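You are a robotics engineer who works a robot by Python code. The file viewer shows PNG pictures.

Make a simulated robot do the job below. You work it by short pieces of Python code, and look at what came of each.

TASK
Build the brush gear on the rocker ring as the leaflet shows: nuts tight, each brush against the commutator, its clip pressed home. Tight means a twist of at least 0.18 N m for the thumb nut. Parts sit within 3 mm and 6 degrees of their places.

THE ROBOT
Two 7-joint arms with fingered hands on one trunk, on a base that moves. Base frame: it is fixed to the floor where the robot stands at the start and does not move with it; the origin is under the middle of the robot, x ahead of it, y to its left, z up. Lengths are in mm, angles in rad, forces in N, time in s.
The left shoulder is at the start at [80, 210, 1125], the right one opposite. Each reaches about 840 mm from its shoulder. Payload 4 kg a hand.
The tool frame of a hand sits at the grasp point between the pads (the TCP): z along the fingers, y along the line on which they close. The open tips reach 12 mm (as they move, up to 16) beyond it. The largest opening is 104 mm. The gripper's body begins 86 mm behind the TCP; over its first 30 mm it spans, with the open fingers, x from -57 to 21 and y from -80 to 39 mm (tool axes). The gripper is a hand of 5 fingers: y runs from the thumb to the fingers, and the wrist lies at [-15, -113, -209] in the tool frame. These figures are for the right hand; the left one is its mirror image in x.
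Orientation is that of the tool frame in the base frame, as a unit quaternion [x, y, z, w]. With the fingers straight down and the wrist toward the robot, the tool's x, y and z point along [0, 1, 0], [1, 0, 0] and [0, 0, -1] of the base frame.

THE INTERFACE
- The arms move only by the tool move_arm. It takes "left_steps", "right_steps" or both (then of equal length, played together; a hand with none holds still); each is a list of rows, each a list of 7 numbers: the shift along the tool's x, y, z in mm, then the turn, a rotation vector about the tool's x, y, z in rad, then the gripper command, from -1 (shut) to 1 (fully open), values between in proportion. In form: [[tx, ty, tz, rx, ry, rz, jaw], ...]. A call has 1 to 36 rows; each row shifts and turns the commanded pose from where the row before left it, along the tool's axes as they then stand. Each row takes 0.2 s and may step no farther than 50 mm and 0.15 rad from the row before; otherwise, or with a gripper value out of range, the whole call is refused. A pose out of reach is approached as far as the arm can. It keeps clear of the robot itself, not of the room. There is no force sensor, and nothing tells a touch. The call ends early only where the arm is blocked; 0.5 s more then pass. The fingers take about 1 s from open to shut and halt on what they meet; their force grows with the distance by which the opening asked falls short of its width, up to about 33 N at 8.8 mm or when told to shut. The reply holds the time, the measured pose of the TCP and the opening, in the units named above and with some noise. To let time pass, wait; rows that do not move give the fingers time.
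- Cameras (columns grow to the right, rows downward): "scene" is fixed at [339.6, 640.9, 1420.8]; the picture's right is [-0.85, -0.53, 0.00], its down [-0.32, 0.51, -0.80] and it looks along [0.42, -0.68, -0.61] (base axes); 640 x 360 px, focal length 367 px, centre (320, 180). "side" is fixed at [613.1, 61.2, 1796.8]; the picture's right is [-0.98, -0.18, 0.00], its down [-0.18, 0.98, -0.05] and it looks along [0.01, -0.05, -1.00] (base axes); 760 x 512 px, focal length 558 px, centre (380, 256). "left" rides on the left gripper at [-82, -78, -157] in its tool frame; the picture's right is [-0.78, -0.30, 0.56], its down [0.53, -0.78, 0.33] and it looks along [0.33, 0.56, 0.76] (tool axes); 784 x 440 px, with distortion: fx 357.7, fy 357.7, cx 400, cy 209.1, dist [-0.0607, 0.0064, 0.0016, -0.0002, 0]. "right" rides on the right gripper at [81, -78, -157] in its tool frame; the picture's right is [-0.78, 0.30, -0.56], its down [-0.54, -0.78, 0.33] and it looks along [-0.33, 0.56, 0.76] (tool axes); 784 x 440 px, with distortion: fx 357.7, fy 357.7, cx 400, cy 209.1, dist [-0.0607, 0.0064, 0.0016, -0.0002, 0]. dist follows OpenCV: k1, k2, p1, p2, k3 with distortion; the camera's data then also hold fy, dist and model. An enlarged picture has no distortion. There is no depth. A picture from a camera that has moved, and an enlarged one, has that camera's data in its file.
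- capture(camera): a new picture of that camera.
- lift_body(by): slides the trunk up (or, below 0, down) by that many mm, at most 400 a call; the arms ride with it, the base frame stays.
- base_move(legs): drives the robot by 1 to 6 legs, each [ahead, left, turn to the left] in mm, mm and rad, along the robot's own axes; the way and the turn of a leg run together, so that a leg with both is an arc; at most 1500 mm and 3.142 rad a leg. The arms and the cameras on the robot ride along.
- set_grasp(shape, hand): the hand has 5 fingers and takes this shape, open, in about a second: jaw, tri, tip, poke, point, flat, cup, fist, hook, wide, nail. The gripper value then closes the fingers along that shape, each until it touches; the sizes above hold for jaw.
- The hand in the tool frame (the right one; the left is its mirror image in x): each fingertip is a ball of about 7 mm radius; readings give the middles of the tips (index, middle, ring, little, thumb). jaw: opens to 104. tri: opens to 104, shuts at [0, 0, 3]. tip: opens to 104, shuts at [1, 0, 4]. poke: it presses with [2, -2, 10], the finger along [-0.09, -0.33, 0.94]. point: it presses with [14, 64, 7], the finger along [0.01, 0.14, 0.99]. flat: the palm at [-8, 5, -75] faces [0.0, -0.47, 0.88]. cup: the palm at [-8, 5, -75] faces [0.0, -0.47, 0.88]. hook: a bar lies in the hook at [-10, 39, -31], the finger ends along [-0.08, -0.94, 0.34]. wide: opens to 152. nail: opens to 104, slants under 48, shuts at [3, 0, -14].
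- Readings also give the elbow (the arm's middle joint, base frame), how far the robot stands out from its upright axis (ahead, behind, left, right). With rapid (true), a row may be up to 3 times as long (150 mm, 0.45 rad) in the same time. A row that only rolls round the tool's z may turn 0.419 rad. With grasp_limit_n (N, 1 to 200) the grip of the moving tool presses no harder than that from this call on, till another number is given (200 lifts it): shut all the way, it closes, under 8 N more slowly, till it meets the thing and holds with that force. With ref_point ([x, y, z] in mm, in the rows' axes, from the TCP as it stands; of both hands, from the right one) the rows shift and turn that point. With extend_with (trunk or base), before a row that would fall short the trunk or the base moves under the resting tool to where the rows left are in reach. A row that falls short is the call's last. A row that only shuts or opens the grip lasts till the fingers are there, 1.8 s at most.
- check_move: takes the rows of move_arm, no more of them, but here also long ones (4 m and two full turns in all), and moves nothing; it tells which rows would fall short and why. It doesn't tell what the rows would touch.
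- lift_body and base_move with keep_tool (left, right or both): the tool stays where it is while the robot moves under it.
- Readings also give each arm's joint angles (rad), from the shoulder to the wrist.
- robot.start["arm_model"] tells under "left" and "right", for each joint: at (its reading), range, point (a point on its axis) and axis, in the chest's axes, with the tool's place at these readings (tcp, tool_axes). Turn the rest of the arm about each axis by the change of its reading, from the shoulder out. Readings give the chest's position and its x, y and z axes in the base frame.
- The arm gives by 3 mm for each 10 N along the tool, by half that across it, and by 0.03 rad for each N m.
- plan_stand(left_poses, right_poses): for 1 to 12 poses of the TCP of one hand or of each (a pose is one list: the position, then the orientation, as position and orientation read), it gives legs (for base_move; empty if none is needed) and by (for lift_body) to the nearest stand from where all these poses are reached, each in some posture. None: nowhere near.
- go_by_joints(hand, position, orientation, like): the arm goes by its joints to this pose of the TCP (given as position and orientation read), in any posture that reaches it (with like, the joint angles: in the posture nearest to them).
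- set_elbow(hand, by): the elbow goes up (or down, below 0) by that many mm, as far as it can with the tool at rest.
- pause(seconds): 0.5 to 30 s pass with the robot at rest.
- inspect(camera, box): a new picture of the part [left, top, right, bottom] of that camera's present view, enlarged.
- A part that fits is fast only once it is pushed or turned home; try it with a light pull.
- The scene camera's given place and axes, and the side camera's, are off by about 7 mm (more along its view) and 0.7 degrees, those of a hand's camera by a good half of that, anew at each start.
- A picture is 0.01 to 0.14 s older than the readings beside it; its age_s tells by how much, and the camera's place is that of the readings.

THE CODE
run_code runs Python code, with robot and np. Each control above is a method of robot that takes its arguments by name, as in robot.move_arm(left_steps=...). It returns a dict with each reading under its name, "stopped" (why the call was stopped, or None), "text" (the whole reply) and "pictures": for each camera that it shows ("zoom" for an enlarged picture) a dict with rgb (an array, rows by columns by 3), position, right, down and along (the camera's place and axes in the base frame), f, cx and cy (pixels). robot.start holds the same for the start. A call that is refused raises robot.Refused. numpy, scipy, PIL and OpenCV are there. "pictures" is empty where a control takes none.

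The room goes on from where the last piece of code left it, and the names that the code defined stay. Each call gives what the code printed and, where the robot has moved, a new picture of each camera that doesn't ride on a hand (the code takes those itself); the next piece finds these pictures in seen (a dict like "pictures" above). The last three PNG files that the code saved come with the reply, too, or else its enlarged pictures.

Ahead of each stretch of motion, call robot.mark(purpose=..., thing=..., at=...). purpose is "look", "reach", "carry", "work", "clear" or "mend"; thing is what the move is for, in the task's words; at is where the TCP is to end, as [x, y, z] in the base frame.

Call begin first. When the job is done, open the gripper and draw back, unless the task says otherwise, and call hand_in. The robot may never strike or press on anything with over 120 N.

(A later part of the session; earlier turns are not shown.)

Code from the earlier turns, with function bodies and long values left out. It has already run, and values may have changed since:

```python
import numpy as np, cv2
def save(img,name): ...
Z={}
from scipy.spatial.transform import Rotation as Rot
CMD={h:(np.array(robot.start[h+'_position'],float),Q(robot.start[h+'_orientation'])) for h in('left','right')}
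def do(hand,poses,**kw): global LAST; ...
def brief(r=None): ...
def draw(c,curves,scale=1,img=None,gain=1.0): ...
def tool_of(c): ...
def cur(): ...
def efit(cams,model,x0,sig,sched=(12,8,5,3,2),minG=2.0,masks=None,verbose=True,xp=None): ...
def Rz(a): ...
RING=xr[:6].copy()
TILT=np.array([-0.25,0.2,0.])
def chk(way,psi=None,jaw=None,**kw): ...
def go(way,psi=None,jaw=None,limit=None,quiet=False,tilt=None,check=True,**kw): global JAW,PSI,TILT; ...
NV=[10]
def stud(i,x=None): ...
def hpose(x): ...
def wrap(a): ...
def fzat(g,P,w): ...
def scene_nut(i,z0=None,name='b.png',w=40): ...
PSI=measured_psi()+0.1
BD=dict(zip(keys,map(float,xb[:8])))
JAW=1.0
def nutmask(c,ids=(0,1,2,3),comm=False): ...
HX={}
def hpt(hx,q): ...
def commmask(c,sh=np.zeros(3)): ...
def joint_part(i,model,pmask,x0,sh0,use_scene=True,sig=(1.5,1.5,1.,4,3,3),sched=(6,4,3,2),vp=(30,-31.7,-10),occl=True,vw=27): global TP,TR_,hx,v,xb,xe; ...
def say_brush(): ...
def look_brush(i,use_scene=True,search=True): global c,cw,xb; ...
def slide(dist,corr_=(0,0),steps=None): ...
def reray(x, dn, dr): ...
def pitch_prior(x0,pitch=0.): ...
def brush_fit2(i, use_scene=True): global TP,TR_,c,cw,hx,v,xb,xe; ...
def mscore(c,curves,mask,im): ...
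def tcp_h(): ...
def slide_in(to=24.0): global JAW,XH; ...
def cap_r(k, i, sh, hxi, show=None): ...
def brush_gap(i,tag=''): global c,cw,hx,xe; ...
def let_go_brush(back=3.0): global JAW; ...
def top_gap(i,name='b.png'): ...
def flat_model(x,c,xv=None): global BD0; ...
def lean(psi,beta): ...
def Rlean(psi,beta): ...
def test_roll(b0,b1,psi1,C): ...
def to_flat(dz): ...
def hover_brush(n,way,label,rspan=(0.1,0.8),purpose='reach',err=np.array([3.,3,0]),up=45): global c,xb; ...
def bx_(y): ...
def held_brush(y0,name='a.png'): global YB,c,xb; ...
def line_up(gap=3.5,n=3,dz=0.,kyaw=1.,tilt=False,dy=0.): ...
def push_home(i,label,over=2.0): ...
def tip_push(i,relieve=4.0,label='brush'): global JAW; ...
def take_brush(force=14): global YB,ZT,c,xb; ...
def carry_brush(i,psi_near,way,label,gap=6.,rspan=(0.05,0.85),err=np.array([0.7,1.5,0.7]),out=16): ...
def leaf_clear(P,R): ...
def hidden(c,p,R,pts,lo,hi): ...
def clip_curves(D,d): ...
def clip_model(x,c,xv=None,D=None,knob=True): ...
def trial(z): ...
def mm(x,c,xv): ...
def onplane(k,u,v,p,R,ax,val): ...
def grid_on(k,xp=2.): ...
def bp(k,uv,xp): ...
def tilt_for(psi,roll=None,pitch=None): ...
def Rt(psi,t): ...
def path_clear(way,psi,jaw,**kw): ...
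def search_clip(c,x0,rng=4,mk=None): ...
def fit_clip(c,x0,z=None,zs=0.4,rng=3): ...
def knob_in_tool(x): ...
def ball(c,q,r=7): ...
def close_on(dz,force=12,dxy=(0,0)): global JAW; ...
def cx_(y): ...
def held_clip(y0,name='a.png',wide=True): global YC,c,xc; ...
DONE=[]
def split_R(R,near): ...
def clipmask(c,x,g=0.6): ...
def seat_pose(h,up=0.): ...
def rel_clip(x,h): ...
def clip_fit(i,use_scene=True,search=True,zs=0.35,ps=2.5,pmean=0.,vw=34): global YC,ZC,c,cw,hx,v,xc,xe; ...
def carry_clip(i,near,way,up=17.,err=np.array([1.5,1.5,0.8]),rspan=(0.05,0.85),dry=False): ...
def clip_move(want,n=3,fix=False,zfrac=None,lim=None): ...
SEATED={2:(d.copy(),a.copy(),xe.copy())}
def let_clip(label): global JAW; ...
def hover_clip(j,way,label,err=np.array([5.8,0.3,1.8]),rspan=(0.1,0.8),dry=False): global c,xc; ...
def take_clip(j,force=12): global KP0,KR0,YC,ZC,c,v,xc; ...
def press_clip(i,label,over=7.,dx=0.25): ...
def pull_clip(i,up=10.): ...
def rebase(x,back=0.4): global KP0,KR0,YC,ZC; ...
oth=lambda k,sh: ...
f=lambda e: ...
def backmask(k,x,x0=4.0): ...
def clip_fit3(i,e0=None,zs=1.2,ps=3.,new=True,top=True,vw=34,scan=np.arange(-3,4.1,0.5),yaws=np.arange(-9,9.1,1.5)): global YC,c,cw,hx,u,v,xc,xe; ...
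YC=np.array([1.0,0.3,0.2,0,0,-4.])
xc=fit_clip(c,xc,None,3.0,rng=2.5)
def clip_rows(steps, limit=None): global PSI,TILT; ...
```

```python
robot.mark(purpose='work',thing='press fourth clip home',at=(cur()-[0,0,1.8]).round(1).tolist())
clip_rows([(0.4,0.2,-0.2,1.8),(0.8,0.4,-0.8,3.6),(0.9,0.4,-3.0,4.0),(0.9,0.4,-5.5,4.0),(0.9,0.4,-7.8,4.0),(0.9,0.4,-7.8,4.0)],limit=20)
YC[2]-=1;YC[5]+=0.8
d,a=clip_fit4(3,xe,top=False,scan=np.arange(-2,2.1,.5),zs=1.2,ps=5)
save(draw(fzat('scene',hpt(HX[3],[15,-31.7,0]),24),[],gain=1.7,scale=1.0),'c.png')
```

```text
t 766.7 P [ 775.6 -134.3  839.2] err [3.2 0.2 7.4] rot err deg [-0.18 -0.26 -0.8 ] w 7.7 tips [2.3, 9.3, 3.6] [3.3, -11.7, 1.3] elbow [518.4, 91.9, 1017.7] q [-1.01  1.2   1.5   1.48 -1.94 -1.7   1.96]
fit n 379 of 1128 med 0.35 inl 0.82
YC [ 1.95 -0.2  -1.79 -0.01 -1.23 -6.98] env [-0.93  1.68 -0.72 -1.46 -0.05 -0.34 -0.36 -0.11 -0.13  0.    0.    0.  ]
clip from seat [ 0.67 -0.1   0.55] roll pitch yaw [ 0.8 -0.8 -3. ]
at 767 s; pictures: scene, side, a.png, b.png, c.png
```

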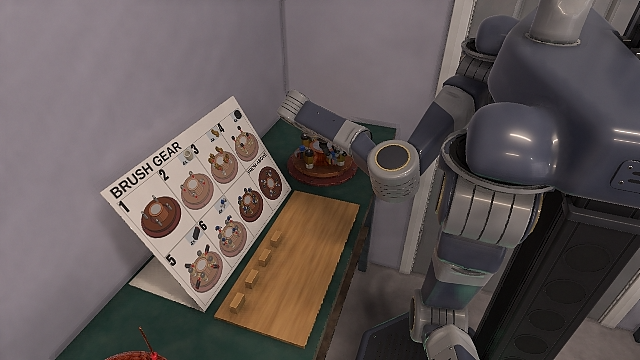

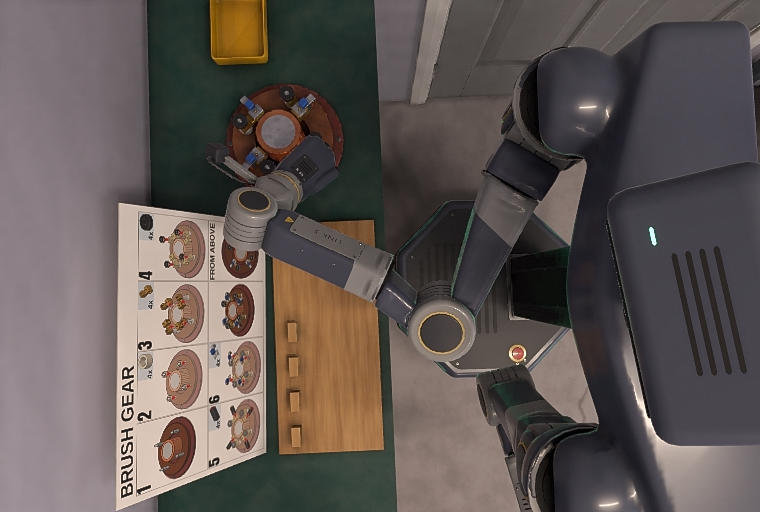

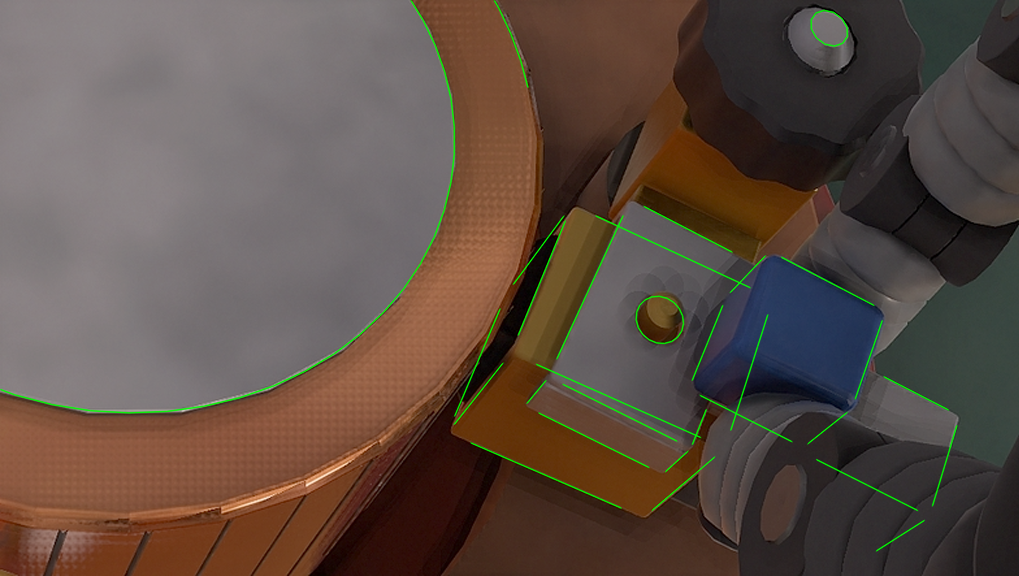

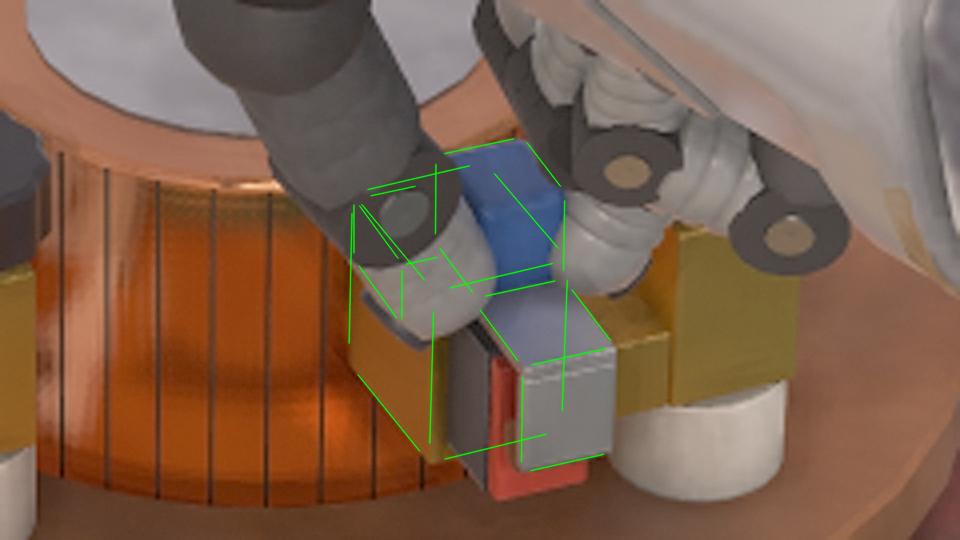

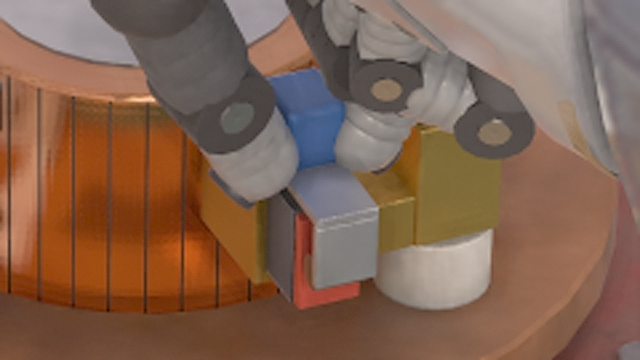

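```python
y0=YC[2]
clip_rows([(0,0.4,3.,0),(0,1.0,5.5,0),(0,1.3,7.,0),(0,1.3,9.3,0)],limit=7)
YC[2]+=2.;YC[5]+=1
d,a=clip_fit4(3,xe,top=False,scan=np.arange(-2.5,2.6,.5),zs=1.2,ps=5);print('hand rose against the clip by',round(YC[2]-y0,2))
save(draw(fzat('scene',hpt(HX[3],[15,-31.7,0]),24),[],gain=1.7,scale=1.0),'c.png')
```

```text
t 768.0 P [ 775.7 -134.9  841.6] err [4.  0.7 0.5] rot err deg [ 0.07  0.15 -0.78] w 6.2 tips [1.8, 8.5, 4.3] [2.0, -13.0, 3.0] elbow [521.3, 91.9, 1016.8] q [-1.01  1.21  1.5   1.48 -1.94 -1.7   1.94]
fit n 381 of 1128 med 0.34 inl 0.85
YC [ 0.86 -1.07  0.5  -0.03 -0.5  -6.46] env [-0.33  2.36  0.8  -1.35 -0.05 -0.33 -0.2  -0.07 -0.06  0.    0.    0.  ]
clip from seat [0.49 0.01 0.57] roll pitch yaw [ 0.6 -0.6 -2.4]
hand rose against the clip by 2.29
at 768 s; pictures: scene, side, a.png, b.png, c.png
```

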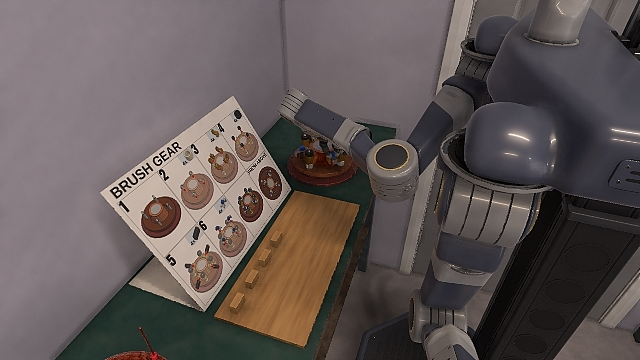

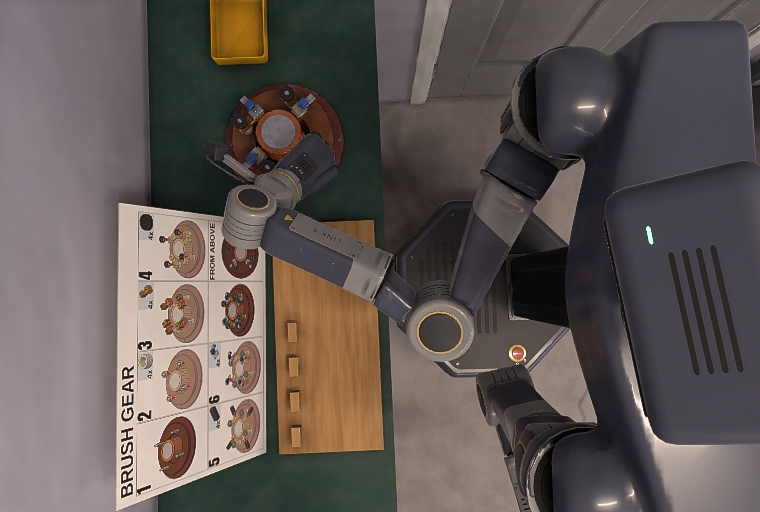

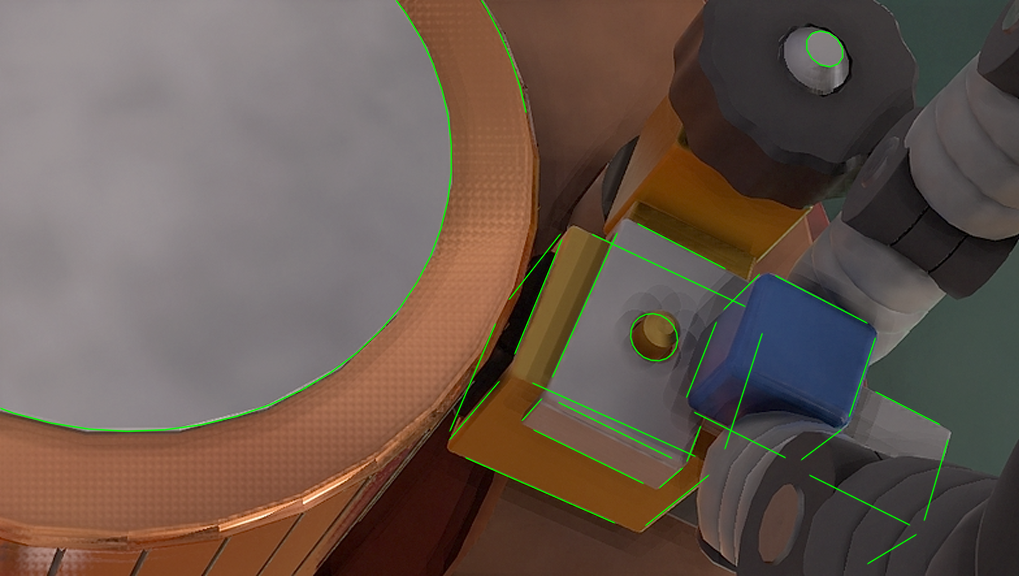

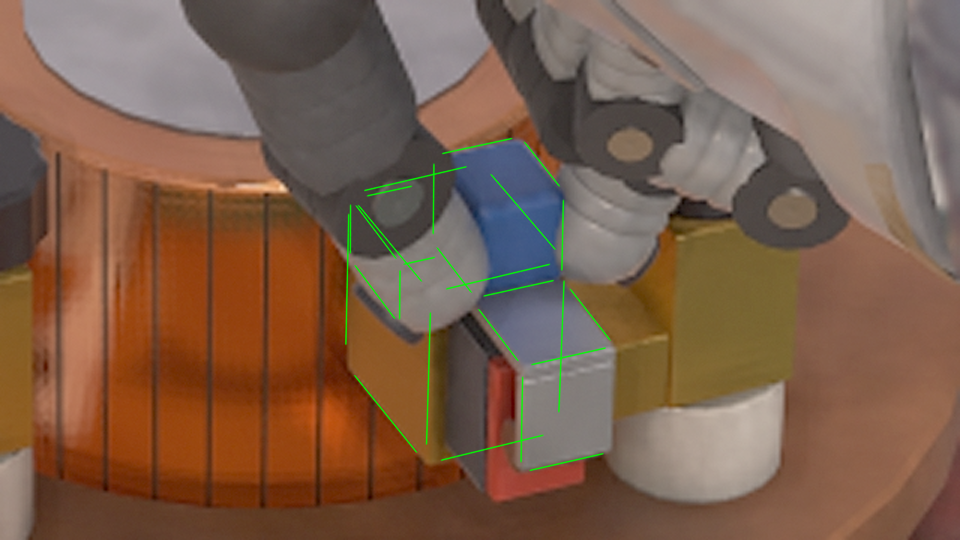

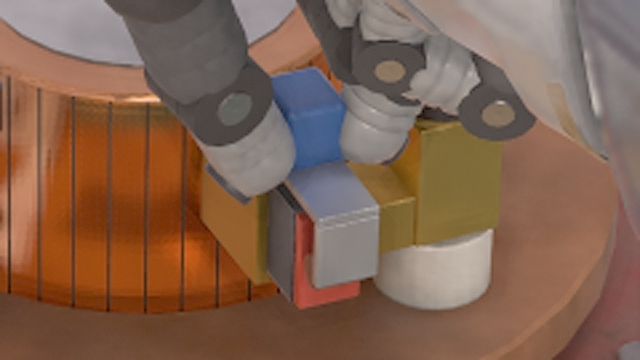

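```python
y0=YC[2];s0=fzat('scene',hpt(HX[3],[15,-31.7,0]),24)
clip_rows([(0,0.1,1.3,0),(0,0.2,2.6,0)],limit=5)
YC[2]+=1.5
d,a=clip_fit4(3,xe,top=False,scan=np.arange(-2.5,2.6,.5),zs=1.2,ps=5);print('hand rose against the clip by',round(YC[2]-y0,2))
s1=fzat('scene',hpt(HX[3],[15,-31.7,0]),24);save(np.hstack([draw(s,[],gain=1.7,scale=2)[80:680,360:900] for s in(s0,s1)]),'c.png')
```

```text
t 768.8 P [ 774.2 -135.7  844.6] err [2.6 0.1 0.9] rot err deg [ 0.11  0.25 -0.94] w 7.3 tips [0.9, 7.4, 4.5] [0.1, -14.8, 2.7] elbow [516.0, 91.5, 1021.9] q [-1.01  1.22  1.51  1.49 -1.96 -1.7   1.94]
fit n 397 of 1128 med 0.4 inl 0.84
YC [ 0.67 -2.06  1.77 -0.68 -0.53 -6.46] env [-1.6   2.65  0.26 -1.28 -0.09  0.27 -0.32 -0.11 -0.09  0.    0.    0.  ]
clip from seat [ 0.38 -0.09  0.75] roll pitch yaw [ 0.1 -0.7 -3.1]
hand rose against the clip by 1.27
at 769 s; pictures: scene, side, a.png, b.png, c.png
```

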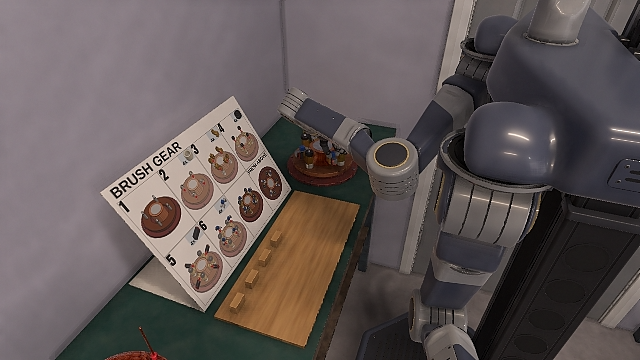

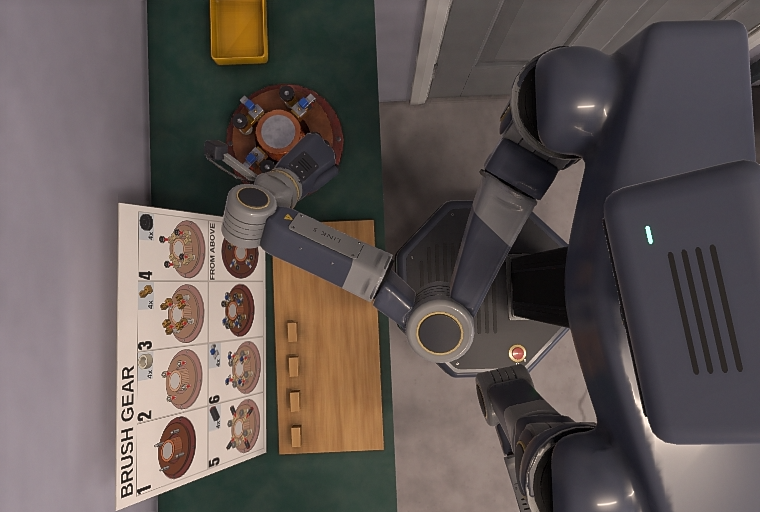

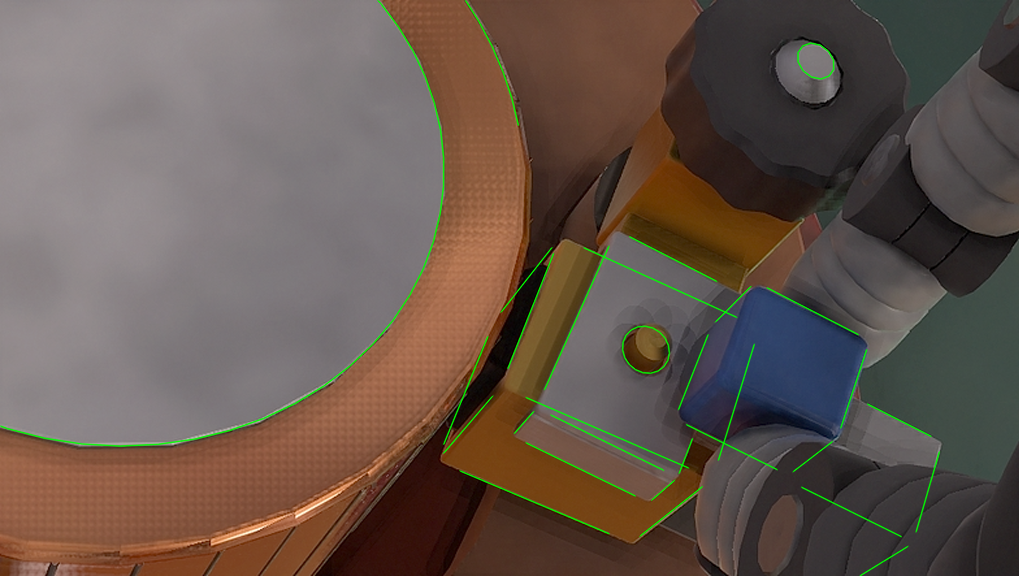

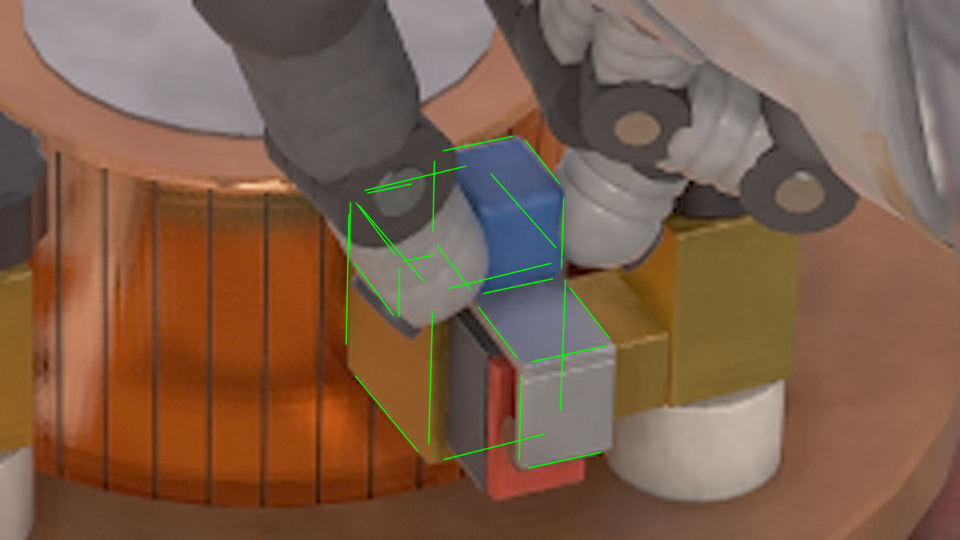

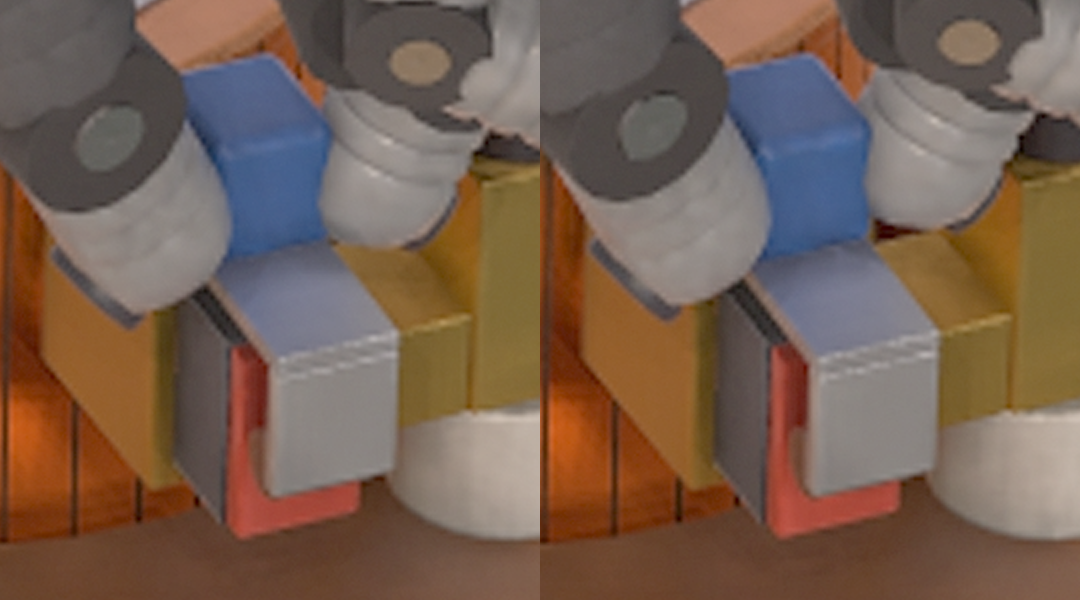

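```python
DONE.append(3);SEATED[3]=(d.copy(),a.copy(),xe.copy())
let_clip('fourth clip');brief()
p=cur()
for end,psi in(([660,-330,930],-20),([680,-300,930],-40),([700,-340,940],0),([690,-60,950],-110)):
    for rs in((0.1,0.8),(0.05,0.5)):
        w=[p+[-4,0,45],end];print(end,psi,rs,chk(w,psi,1.0,tilt=(0,0),rspan=rs,jspan=(0.25,0.7),step=36))
```

```text
t 771.3 P [ 771.3 -135.8  862.5] err [ 1.4 -1.1  0.8] rot err deg [ 0.22  0.23 -0.78] w 14.0 tips [-0.4, 14.7, 3.9] [-0.2, -15.2, 3.0] elbow [521.0, 95.2, 1029.2] q [-1.01  1.24  1.47  1.51 -1.98 -1.72  1.9 ]
[660, -330, 930] -20 (0.1, 0.8) True
[660, -330, 930] -20 (0.05, 0.5) True
[680, -300, 930] -40 (0.1, 0.8) True
[680, -300, 930] -40 (0.05, 0.5) True
[700, -340, 940] 0 (0.1, 0.8) True
[700, -340, 940] 0 (0.05, 0.5) True
[690, -60, 950] -110 (0.1, 0.8) True
[690, -60, 950] -110 (0.05, 0.5) True
at 771 s; pictures: scene, side
```

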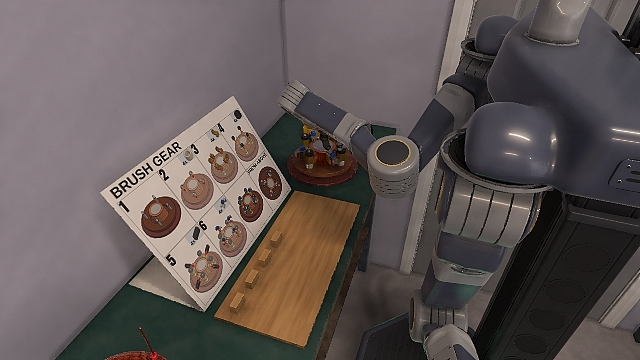

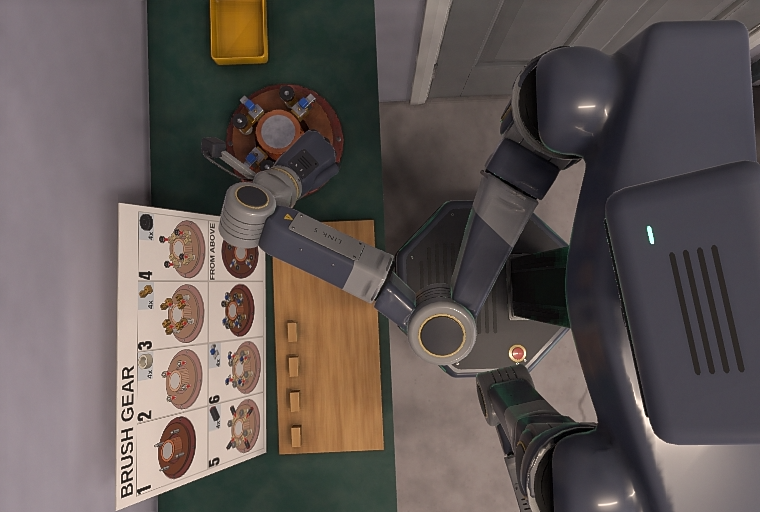

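```python
end=[685,-150,935];w=[p+[-4,0,45],end]
robot.mark(purpose='clear',thing='brush gear',at=end)
go(w,-40,1.0,tilt=(0,0),rspan=(0.1,0.95),jspan=(0.3,0.8),step=36,limit=200)
u=fzat('side',RING[:3],135);save(draw(u,[],gain=1.7,scale=1.4),'a.png')
v=fzat('scene',RING[:3]+[0,0,-10],80);save(draw(v,[],gain=1.7,scale=1.7),'b.png')
w_=robot.capture(camera='right')['pictures']['right'];save(draw(w_,[],gain=1.4,scale=1.4),'c.png')
```

```text
t 774.8 P [ 686.4 -148.9  935.8] err [1.4 1.1 0.8] rot err deg [-0.06 -0.41 -1.07] w 97.3 tips [0.0, 58.2, 2.3] [-0.4, -58.6, 1.1] elbow [371.0, 113.7, 1098.5] q [-1.53  1.5   1.4   2.41 -1.67 -1.08  0.05]
at 776 s; pictures: scene, side, a.png, b.png, c.png
```

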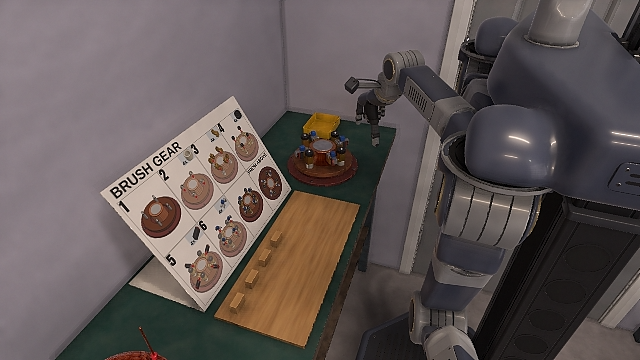

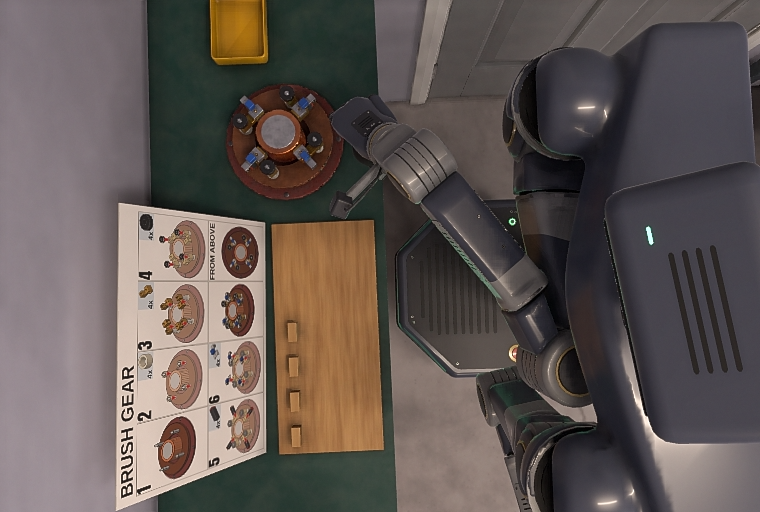

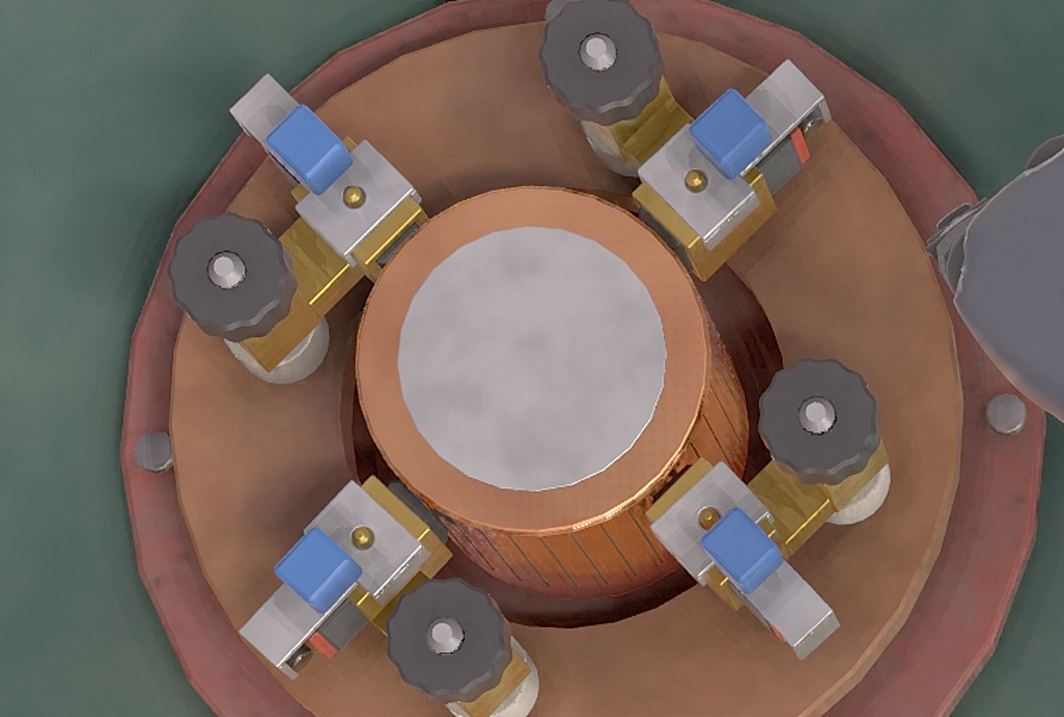

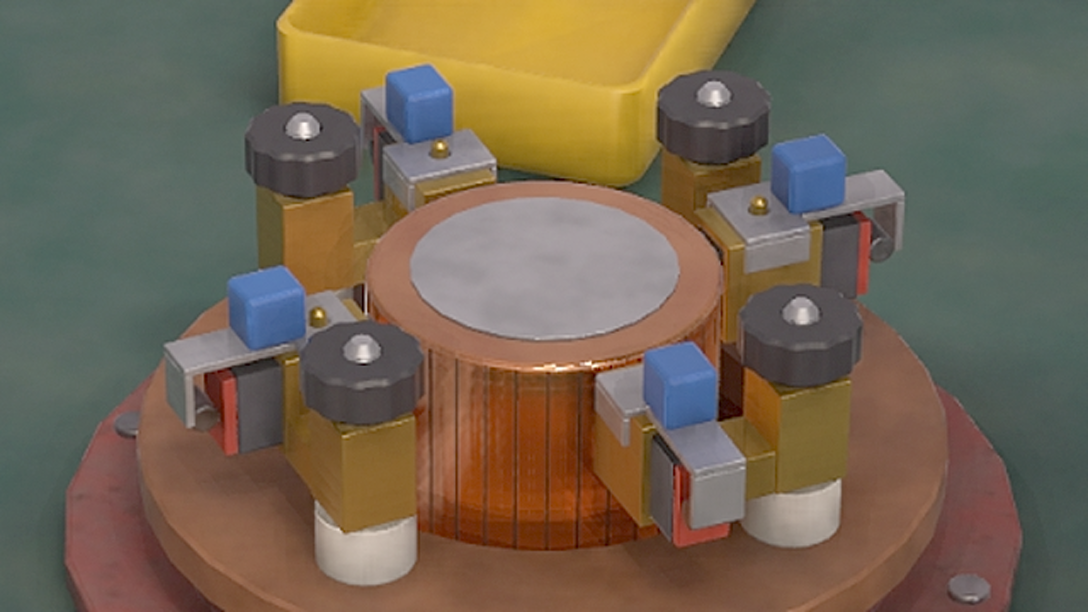

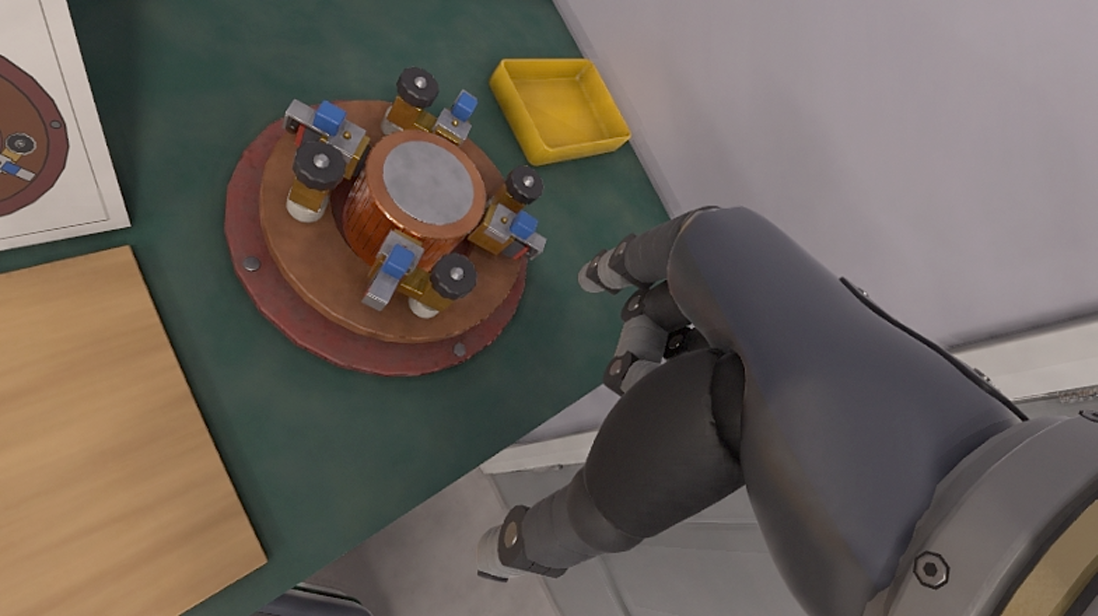

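```python
for i in range(4):
    s=seat_pose(HX[i],0.7);s[4:]=0
    u=fzat('side',hpt(s,[10,0,0]),50);v=fzat('scene',hpt(s,[10,0,0]),26)
    x0=s+np.r_[Rz(s[3])@[[0,-0.4,-0.6,-1.0][i],0,0],[0.3,-0.5,-2.3,-2.8][i],0,0]
    x=efit([u,v],lambda x,k,xv:clip_model(x,k,xv),x0,[1,1,1,3,2,2],sched=(6,4,3,2),masks=[nutmask(u),nutmask(v)],minG=1.0,verbose=False)
    nom=np.degrees(np.arctan2(*(stud(i)[:2]-RING[:2])[::-1]))-np.degrees(np.arcsin(31.7/66.6));pn=RING[:2]+55.07*np.array([np.cos(np.radians(nom)),np.sin(np.radians(nom))])
    print(i,'clip',x.round(2),'nominal yaw',round(nom,1),'off deg',round(wrap(x[3]-nom),1),'off mm',(x[:2]-pn).round(1),'plate above box',round(x[2]-HX[i][2],2))
for i in (0,2,3): top_gap(i,None)
u=fzat('side',hpt(HX[0],[0,-31.7,-5]),50);save(draw(u,[],gain=1.9,scale=1.2),'a.png')
u=fzat('side',[850,20,850],90);save(draw(u,[],gain=1.2,scale=1.2),'b.png')
```

```text
0 clip [ 865.2  -127.67  831.81   57.49   -0.05    0.04] nominal yaw 58.0 off deg -0.5 off mm [-0.2 -0.3] plate above box 2.21
1 clip [ 881.66 -202.47  831.51  -34.44   -0.61   -0.61] nominal yaw -32.0 off deg -2.4 off mm [-1.2  0.7] plate above box 1.97
2 clip [ 807.71 -219.41  832.07 -125.84   -0.56   -0.21] nominal yaw -122.0 off deg -3.8 off mm [0.7 1.3] plate above box 2.51
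3 clip [ 790.66 -145.55  832.15  143.48    0.89    0.11] nominal yaw 148.0 off deg -4.5 off mm [ 1.1 -0.8] plate above box 2.12
top camera: cap radius [88.8  88.85 30.55]
top camera: cap radius [88.26 89.71 30.5 ]
top camera: cap radius None
at 788 s; pictures: a.png, b.png
```

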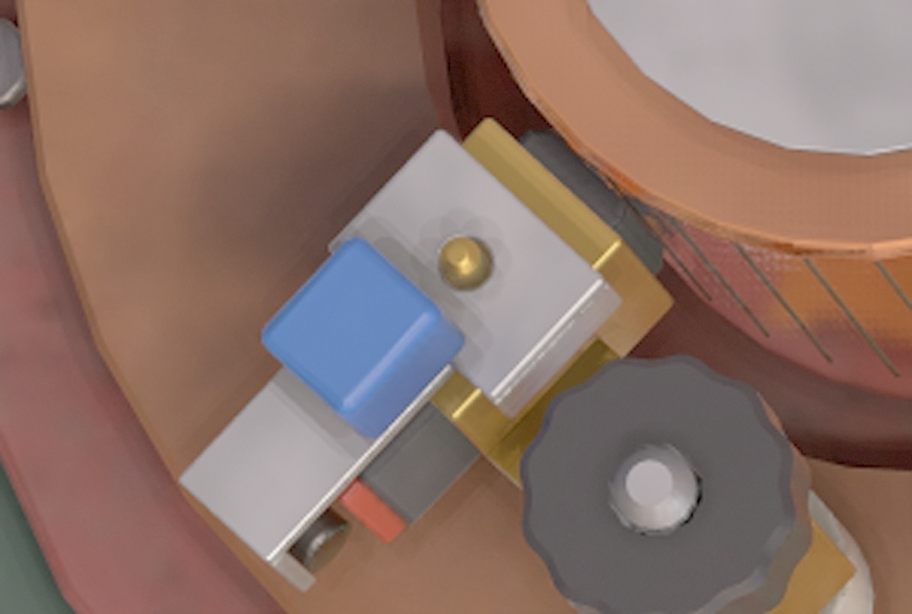

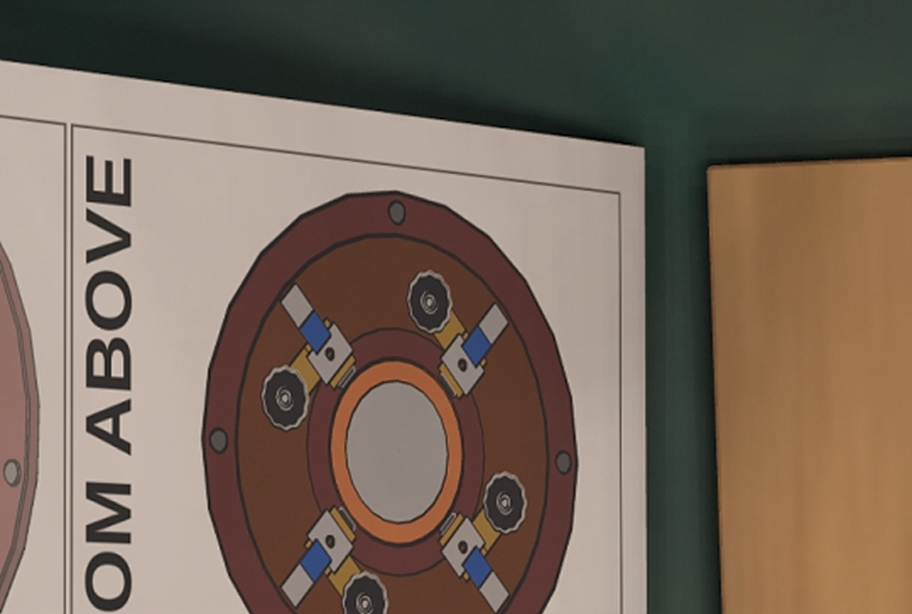

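```python
ims=[]
for i,sj,side in((0,18.3,1),(2,None,-1),(1,19.15,1),(3,18.9,-1)):
    if sj is None: sj=76.45-(np.array([np.cos(np.radians(HX[i][3])),np.sin(np.radians(HX[i][3]))])@(hpt(HX[i],[0,-31.7,0])[:2]-RING[:2]))
    v=fzat('scene',hpt(HX[i],[18,-31.7,-10]),24);L=[np.array([hpt(HX[i],[s,-31.7+side*6.1,z]) for z in(-14,-22.5)]) for s in(sj,sj+BD['cap'])]
    ims.append(draw(v,L,gain=1.8,scale=2)[160:560,420:860])
save(np.vstack([np.hstack(ims[:2]),np.hstack(ims[2:])]),'a.png')
for i in range(4): scene_nut(i,name=None)
```

```text
fit n 172 of 190 med 0.55 inl 0.71
scene nut top z [843.64  -1.88  -0.01  -0.02]
fit n 175 of 190 med 0.45 inl 0.75
scene nut top z [843.52   9.43   0.04   0.02]
fit n 185 of 190 med 0.44 inl 0.82
scene nut top z [843.71  10.58  -0.09  -0.06]
fit n 177 of 190 med 0.39 inl 0.79
scene nut top z [843.95  23.08  -0.03  -0.02]
at 797 s; pictures: a.png
```

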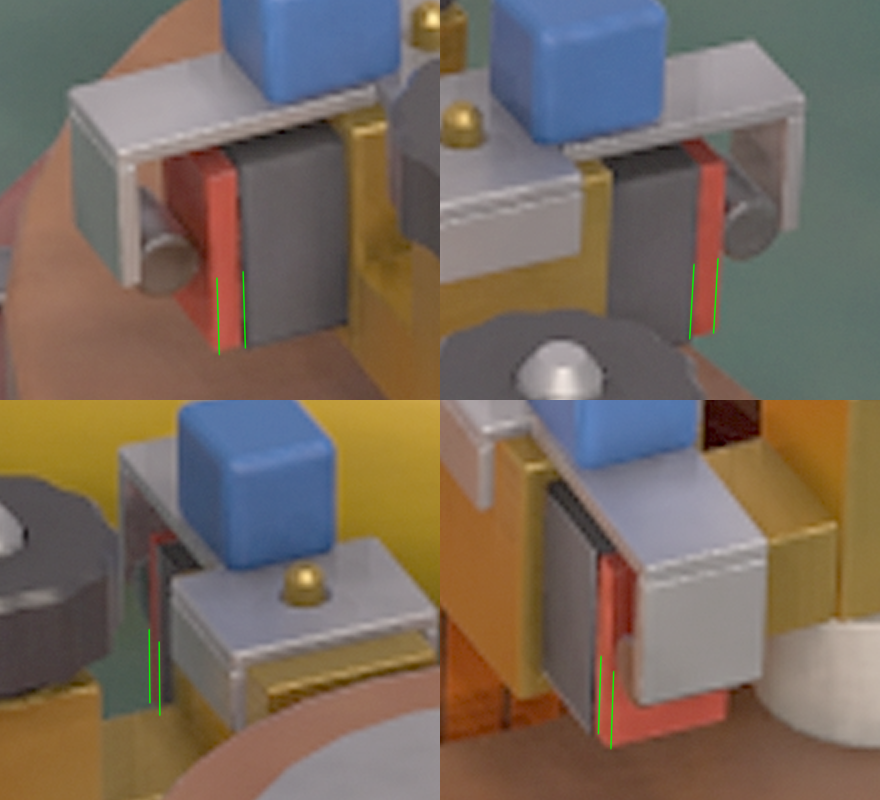

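Request:
hand_in()

```text
Handed in.
```

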